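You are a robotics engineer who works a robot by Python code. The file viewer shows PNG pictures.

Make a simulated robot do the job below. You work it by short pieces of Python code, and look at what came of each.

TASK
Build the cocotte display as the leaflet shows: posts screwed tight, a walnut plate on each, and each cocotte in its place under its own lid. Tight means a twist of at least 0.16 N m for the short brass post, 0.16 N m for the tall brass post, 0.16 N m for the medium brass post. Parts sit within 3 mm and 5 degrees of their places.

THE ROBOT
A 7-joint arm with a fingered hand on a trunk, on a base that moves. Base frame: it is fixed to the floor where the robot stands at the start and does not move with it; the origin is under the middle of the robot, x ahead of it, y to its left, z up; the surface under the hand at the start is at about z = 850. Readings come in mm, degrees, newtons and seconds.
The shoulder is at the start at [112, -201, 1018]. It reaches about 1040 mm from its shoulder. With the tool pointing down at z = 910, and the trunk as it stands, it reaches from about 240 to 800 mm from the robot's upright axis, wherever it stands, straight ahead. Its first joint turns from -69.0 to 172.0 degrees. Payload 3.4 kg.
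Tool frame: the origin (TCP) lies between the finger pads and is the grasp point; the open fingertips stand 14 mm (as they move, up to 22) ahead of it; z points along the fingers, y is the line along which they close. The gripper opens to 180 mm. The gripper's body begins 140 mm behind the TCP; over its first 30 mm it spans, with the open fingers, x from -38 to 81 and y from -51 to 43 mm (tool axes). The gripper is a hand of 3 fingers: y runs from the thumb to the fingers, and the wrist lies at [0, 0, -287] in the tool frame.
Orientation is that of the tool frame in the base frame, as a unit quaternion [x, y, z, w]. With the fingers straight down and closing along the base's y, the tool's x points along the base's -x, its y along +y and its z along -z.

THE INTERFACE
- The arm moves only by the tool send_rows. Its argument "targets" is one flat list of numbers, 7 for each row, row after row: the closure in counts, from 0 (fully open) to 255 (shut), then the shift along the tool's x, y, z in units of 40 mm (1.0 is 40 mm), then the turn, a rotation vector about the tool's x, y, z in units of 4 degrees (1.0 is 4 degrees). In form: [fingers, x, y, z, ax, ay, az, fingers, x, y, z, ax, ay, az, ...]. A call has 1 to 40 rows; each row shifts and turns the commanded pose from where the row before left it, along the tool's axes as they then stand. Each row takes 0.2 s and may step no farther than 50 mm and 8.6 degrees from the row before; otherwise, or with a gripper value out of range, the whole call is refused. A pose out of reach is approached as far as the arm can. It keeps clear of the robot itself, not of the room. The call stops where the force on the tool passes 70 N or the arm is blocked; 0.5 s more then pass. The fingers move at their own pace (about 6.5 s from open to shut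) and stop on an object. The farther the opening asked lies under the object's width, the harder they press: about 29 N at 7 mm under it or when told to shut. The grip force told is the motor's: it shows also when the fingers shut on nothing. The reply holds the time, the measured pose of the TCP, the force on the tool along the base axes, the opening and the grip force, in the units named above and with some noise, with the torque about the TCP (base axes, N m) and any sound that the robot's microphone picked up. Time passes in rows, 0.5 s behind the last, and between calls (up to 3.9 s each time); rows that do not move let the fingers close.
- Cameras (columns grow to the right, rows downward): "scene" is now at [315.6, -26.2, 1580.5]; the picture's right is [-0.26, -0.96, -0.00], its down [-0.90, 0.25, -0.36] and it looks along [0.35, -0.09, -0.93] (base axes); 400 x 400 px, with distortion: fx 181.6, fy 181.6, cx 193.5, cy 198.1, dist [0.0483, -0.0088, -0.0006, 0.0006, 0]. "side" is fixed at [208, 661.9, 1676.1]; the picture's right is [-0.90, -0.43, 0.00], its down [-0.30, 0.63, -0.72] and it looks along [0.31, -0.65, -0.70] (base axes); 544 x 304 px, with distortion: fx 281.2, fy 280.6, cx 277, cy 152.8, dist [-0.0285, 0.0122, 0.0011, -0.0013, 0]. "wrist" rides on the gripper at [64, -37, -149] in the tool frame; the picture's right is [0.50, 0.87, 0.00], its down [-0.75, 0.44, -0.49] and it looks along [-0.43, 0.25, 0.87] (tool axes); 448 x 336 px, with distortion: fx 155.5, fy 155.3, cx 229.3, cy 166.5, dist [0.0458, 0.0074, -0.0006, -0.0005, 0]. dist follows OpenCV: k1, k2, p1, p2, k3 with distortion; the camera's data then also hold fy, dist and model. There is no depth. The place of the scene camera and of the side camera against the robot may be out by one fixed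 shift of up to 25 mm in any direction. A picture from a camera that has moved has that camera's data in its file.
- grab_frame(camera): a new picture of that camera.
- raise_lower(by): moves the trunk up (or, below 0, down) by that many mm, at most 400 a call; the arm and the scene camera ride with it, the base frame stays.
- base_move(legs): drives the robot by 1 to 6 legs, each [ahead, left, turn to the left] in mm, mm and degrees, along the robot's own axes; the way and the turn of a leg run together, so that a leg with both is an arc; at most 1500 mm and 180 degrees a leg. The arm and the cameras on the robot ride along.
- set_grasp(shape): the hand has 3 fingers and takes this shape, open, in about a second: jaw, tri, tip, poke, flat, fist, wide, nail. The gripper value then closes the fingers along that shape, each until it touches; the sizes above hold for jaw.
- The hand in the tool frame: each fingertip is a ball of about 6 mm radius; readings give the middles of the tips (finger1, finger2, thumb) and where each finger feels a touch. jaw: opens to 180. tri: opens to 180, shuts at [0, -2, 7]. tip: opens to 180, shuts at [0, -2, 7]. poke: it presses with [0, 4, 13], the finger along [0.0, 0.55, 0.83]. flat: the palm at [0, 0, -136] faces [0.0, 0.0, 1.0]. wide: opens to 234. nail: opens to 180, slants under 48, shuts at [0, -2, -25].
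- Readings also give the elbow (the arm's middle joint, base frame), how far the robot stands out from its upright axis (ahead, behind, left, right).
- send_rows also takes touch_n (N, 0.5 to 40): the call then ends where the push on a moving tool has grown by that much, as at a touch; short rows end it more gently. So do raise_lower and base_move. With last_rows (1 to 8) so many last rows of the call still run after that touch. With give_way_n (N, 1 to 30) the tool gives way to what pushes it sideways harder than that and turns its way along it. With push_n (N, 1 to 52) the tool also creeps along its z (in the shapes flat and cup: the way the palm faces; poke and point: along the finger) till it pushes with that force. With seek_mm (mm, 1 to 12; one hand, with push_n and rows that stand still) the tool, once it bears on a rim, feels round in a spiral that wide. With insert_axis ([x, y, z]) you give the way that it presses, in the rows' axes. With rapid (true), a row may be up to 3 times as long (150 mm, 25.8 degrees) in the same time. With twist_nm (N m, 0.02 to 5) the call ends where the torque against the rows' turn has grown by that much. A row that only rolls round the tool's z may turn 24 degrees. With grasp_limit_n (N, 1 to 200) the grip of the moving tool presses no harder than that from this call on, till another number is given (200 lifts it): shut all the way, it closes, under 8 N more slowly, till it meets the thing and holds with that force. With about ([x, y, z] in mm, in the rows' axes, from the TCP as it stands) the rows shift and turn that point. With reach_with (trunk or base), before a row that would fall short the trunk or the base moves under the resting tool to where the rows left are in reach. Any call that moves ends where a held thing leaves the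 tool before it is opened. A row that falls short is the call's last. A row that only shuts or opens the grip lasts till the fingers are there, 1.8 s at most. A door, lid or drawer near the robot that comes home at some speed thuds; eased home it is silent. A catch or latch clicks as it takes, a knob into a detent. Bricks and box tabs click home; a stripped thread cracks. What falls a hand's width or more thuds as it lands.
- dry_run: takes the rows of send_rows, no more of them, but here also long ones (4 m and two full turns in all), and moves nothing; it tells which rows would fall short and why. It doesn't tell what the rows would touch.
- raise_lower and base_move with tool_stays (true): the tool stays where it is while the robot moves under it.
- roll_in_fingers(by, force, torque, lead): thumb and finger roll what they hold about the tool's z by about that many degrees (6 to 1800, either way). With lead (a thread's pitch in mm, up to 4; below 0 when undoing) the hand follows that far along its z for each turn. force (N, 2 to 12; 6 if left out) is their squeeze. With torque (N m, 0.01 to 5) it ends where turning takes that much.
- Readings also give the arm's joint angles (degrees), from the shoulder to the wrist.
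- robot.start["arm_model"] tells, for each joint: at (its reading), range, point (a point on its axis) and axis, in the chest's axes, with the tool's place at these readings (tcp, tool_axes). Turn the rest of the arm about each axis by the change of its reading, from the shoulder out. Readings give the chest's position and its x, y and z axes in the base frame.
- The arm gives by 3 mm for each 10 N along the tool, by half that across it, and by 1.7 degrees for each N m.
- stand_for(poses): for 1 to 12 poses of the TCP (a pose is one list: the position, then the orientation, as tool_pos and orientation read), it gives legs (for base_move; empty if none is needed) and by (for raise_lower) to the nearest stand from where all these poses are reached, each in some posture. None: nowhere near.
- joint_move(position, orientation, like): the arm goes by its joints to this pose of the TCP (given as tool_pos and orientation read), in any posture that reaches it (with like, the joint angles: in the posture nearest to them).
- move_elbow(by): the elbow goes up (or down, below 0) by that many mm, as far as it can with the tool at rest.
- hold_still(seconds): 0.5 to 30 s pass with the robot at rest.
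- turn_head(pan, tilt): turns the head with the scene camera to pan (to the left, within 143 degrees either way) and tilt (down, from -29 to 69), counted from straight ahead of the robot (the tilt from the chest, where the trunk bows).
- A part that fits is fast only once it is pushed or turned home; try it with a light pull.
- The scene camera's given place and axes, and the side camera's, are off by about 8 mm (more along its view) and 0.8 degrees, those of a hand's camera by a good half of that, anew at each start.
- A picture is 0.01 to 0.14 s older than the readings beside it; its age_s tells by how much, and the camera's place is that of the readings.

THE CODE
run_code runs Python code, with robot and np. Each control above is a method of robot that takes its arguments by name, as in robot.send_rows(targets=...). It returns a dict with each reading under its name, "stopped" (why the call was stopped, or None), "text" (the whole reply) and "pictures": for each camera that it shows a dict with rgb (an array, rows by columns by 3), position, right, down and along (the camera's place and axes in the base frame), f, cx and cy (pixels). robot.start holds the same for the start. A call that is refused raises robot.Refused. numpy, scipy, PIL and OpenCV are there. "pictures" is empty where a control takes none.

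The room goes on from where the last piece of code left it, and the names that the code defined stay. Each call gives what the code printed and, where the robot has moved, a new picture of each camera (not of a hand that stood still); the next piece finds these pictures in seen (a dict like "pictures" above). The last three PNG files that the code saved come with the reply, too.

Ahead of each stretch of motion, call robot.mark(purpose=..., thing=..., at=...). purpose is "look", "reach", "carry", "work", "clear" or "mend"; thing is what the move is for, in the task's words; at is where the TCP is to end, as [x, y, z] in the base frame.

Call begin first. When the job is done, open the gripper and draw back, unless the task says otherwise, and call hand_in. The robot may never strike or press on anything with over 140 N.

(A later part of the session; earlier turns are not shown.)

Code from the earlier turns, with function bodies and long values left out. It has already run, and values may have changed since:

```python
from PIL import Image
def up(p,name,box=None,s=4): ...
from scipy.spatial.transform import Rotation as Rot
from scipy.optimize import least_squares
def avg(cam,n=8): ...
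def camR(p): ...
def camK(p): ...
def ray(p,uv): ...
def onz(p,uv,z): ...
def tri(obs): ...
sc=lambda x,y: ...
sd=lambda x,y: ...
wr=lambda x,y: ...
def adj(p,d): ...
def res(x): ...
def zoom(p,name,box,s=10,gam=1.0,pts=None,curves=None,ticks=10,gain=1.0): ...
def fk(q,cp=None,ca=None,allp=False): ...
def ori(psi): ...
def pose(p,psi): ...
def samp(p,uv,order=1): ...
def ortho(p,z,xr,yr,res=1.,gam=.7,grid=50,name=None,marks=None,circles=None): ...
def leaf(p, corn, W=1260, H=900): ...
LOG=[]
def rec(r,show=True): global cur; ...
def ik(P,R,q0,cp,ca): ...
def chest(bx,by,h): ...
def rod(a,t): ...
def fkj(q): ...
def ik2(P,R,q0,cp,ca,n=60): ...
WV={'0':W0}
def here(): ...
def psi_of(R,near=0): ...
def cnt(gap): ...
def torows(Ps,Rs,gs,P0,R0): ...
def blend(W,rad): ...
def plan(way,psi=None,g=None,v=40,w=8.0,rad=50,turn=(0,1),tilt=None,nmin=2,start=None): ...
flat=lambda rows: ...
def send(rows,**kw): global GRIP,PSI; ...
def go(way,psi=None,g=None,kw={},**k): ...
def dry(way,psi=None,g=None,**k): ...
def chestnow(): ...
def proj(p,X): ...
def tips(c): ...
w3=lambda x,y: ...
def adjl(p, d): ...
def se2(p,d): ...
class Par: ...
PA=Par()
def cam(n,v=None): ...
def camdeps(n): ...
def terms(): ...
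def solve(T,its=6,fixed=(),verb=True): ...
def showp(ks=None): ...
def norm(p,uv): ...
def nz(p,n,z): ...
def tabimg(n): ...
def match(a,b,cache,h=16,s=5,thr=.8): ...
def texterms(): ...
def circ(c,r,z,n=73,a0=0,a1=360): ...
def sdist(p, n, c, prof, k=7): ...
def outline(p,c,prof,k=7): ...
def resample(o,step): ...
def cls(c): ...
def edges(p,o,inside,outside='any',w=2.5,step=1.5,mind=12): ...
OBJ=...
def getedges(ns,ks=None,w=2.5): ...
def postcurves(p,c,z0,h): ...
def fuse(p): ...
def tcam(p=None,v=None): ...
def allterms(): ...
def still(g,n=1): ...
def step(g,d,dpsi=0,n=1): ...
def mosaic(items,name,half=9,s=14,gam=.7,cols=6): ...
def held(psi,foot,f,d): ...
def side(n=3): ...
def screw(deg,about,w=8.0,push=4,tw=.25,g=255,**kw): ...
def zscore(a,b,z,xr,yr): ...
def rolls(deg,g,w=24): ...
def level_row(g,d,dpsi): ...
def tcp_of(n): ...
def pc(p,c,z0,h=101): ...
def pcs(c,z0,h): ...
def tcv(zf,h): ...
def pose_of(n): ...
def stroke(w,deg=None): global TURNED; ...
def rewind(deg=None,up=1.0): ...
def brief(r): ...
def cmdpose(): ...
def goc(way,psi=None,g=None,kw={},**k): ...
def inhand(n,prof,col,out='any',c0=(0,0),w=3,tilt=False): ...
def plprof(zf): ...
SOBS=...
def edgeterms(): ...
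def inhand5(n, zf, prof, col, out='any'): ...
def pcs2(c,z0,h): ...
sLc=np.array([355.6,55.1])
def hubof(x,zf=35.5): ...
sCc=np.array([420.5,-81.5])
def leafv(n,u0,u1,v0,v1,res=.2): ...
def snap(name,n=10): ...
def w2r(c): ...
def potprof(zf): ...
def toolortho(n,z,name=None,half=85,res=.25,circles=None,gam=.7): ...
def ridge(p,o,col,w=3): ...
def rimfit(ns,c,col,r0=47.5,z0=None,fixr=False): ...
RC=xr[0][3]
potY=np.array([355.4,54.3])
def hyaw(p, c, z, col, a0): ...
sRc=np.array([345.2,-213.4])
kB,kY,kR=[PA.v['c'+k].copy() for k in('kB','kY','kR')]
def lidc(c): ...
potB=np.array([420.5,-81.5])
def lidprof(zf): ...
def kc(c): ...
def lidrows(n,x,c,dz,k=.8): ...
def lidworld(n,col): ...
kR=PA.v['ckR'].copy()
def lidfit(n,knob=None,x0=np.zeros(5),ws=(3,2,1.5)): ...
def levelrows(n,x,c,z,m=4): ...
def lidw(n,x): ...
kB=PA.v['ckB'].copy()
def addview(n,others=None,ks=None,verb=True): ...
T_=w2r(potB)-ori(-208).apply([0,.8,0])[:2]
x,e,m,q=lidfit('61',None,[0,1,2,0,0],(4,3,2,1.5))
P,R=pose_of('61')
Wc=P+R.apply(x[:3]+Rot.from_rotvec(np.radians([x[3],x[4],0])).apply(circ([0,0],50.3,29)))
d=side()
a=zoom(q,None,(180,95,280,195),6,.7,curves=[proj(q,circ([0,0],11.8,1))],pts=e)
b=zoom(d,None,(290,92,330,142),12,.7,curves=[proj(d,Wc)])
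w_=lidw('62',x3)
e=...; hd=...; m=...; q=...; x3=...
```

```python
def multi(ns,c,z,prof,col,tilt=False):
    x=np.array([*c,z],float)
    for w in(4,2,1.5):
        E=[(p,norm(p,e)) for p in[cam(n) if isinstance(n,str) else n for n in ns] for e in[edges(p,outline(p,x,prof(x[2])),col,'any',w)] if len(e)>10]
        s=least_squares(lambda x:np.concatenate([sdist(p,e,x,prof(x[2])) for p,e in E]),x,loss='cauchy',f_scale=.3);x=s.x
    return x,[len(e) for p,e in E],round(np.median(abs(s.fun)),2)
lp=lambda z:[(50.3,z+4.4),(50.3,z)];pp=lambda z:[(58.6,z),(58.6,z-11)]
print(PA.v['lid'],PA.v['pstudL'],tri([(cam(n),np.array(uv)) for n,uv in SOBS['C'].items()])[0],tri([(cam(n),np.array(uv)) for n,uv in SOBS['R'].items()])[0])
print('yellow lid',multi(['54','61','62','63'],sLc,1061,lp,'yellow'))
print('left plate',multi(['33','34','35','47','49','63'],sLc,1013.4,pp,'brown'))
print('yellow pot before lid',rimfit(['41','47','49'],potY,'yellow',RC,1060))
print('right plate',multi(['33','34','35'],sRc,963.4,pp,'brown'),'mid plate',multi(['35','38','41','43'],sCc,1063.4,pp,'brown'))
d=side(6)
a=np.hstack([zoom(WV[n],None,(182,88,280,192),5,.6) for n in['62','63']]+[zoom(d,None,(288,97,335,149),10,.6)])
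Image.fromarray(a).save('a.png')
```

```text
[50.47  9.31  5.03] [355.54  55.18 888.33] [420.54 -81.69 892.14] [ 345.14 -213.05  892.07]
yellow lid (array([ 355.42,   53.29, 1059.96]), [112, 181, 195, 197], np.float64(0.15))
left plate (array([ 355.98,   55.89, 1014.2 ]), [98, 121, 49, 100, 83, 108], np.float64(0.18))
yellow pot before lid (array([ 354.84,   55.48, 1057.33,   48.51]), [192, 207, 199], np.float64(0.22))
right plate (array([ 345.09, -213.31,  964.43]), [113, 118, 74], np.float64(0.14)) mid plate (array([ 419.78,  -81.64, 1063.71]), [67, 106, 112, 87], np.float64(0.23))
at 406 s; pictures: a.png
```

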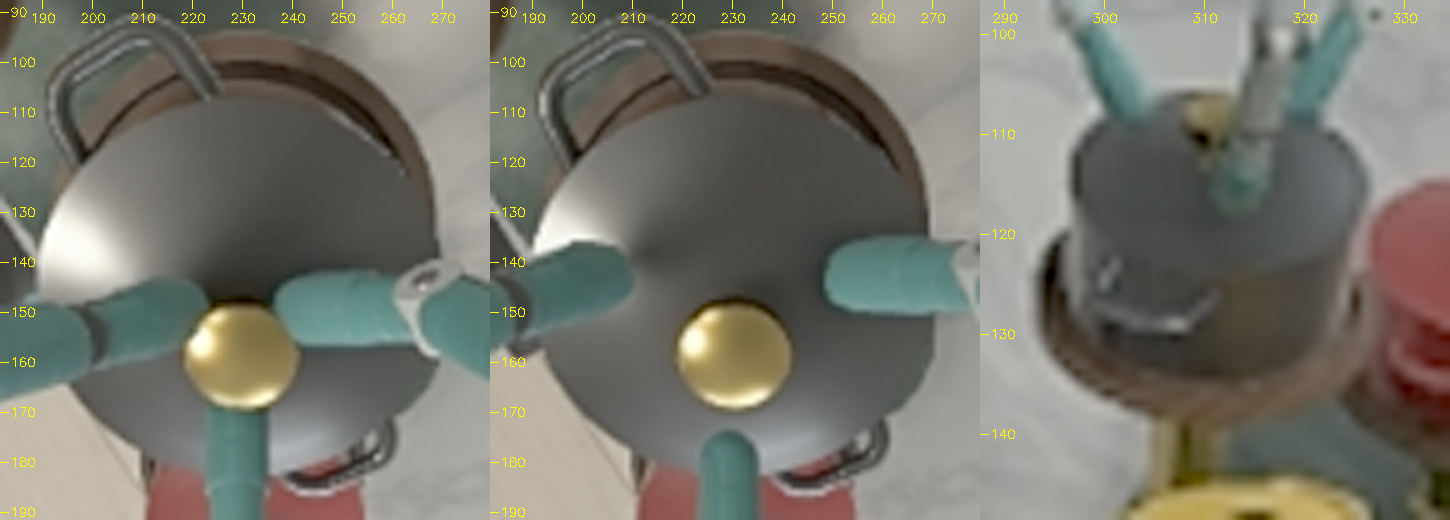

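```python
mk=[sLc+k*hd for k in(-70,0,70)]
row=[ortho(cam(n),1050.7,(sLc[0]-75,sLc[0]+74.9),(sLc[1]-85,sLc[1]+84.9),.22,grid=20,marks=mk) for n in['41','49','54','61']]
Image.fromarray(np.vstack([np.hstack(row[:2]),np.hstack(row[2:])])).save('a.png')
for n in['54','61','62','63']: print(n,multi([n],sLc,1061,lp,'yellow'))
print('side',multi(['54','61',d],sLc,1061,lp,'yellow'))
for n in['41','47','49']: print(n,rimfit([n],potY,'yellow',RC,1060,True))
print('on table',multi(['50'],kY,852,lp,'yellow'),multi(['1','35'],kY,852,lp,'yellow'),multi(['0','35'],kR,852,lp,'red'))
```

```text
54 (array([ 355.38,   53.6 , 1060.66]), [114], np.float64(0.17))
61 (array([ 355.44,   53.3 , 1059.94]), [181], np.float64(0.14))
62 (array([ 355.29,   53.34, 1059.73]), [194], np.float64(0.14))
63 (array([ 355.41,   53.31, 1059.93]), [197], np.float64(0.14))
side (array([ 355.46,   53.31, 1060.05]), [112, 183, 56], np.float64(0.21))
41 (array([ 355.46,   54.56, 1060.05,   47.67]), [192], np.float64(0.08))
47 (array([ 356.95,   54.07, 1060.78,   47.67]), [207], np.float64(0.08))
49 (array([ 356.59,   53.83, 1060.8 ,   47.67]), [202], np.float64(0.04))
on table (array([ 716.93, -589.26,  852.98]), [117], np.float64(0.12)) (array([ 716.49, -588.57,  851.57]), [95, 101], np.float64(0.26)) (array([ 320.6 , -549.03,  852.73]), [104, 77], np.float64(0.12))
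at 406 s; pictures: a.png
```

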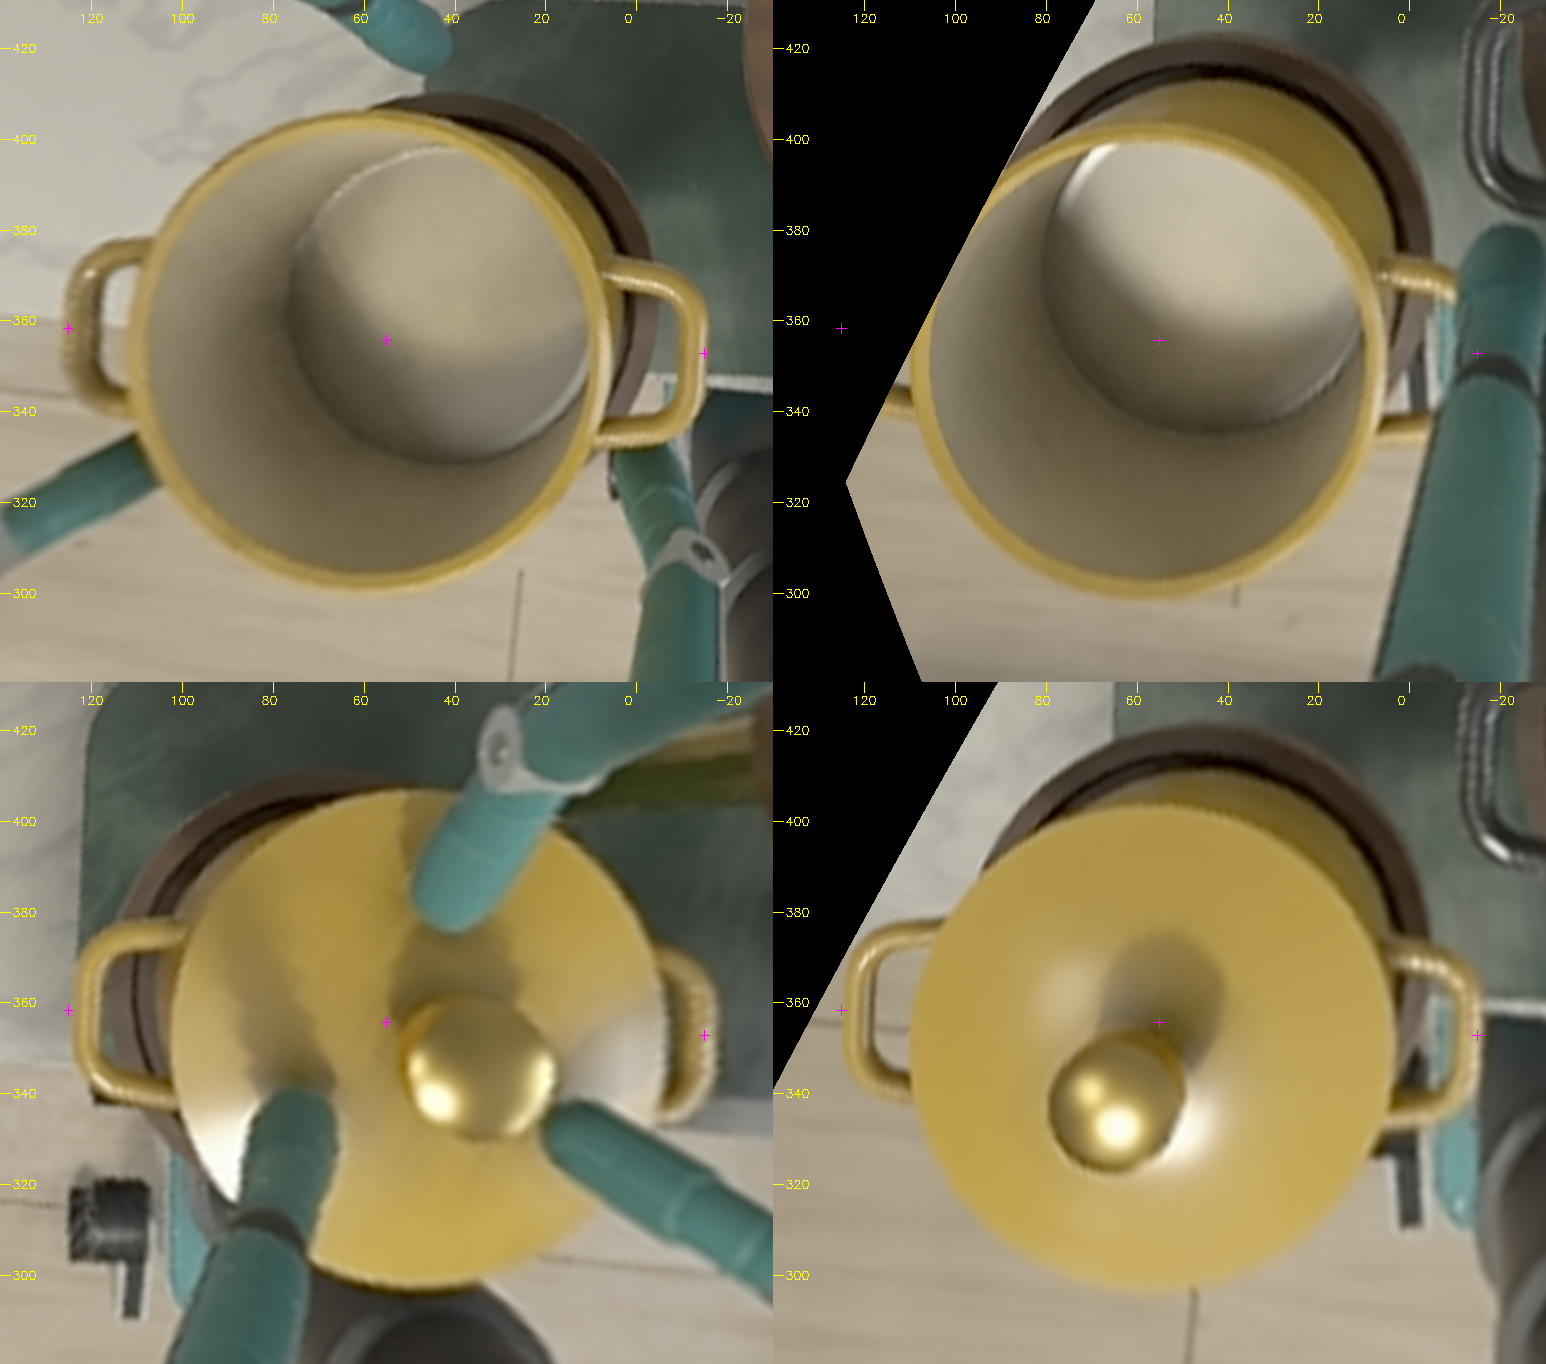

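```python
robot.mark(purpose='clear',thing='black lid',at=[480,-330,1225])
rows,_,_=plan([[420.5,-80,1225],[480,-330,1225]],-208,0.,start=cmdpose(),v=22,rad=40)
for i in range(2): rows[i][0]=cnt(50)
t=robot.dry_run(targets=flat(rows))['text'];assert t.startswith('every'),t
r=send(rows+still(0.))
d=side(4);s=avg('scene',4)
a=zoom(d,None,(100,60,400,300),3.5,.75,ticks=None);b=zoom(s,None,(110,165,230,260),840/95,.75,ticks=None)
Image.fromarray(np.hstack([a,b[:840]])).save('a.png')
```

```text
t 409.9 stop: None pos [480.4, -330.0, 1224.5] psi -208.0 zax [-0.14  0.08] F [0.5, 0.1, 0.3] T [0.01, 0.01, 0.01] gap 179.9 gf 0.1 q [120, 58, -91, 105, -68, 108, -68] {}
at 410 s; pictures: scene, wrist, side
```

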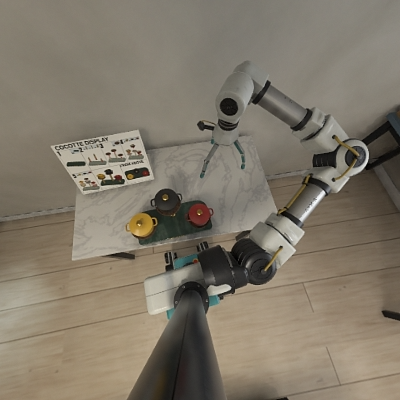

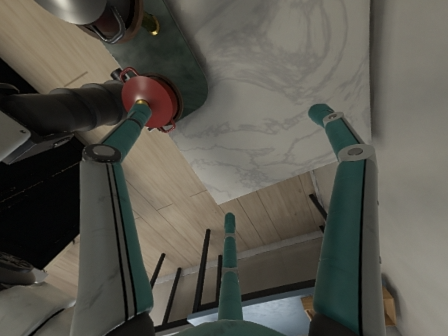

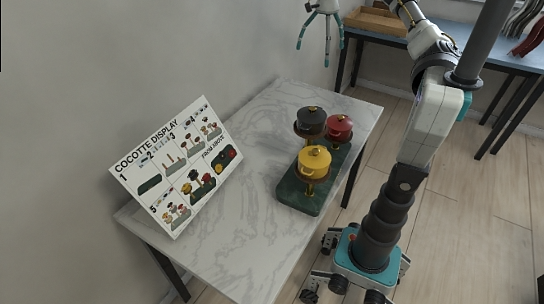

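```python
snap('64',8);addview('64',others=['S','D','0','1','35'],verb=False);solve(allterms(),2)
print('red lid',multi(['64','59'],sRc,1011,lp,'red'))
p=cam('64');cv_=[]
for s_,z in[(sRc,963.9),(sCc,1063.3)]:
    cv_+=[outline(p,s_,[(50.3,z+52),(50.3,z+47.6)]),proj(p,[np.r_[s_+hd*k,z+37.3] for k in(55,75)]),proj(p,[np.r_[s_-hd*k,z+37.3] for k in(55,75)])]
a=zoom(p,None,(30,0,215,140),5,.7,curves=cv_,ticks=None);b=zoom(d,None,(265,90,365,230),5,.7,ticks=None)
Image.fromarray(np.hstack([a,b])).save('final.png')
print([ (l['clock'],k,l[k]) for l in LOG for k in l if 'sound' in k or 'heard' in k], max(np.linalg.norm(l['force']) for l in LOG))
```

```text
{'pt': (143, 0.28), 'kn': (6, 1.25), 'tex': (8840, 0.48), 'eplate': (4050, 0.26), 'elid': (3666, 0.27), 'epot': (1588, 0.5), 'tips': (12, 1.46)}
red lid (array([ 345.13, -213.54, 1010.03]), [81, 86], np.float64(0.13))
[] 6.2008063991709985
at 410 s; pictures: final.png
```

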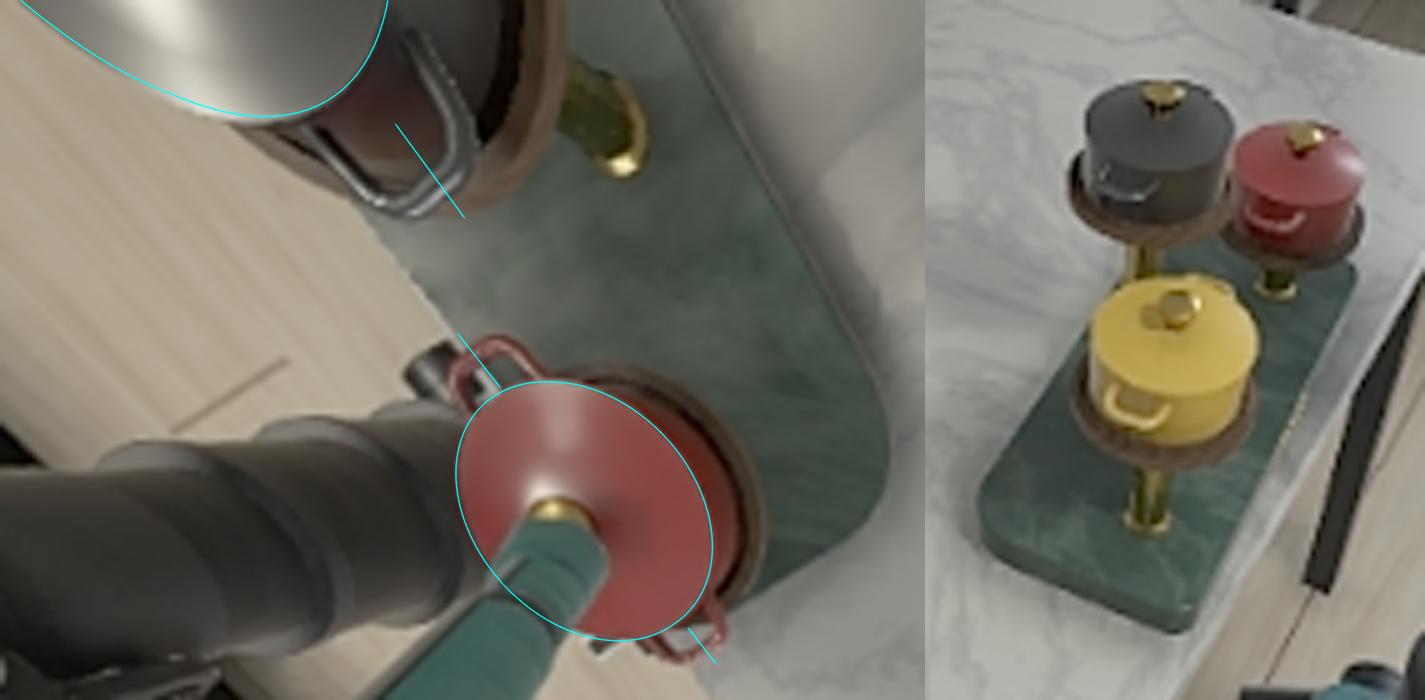

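Request:
hand_in()

```text
Handed in.
```

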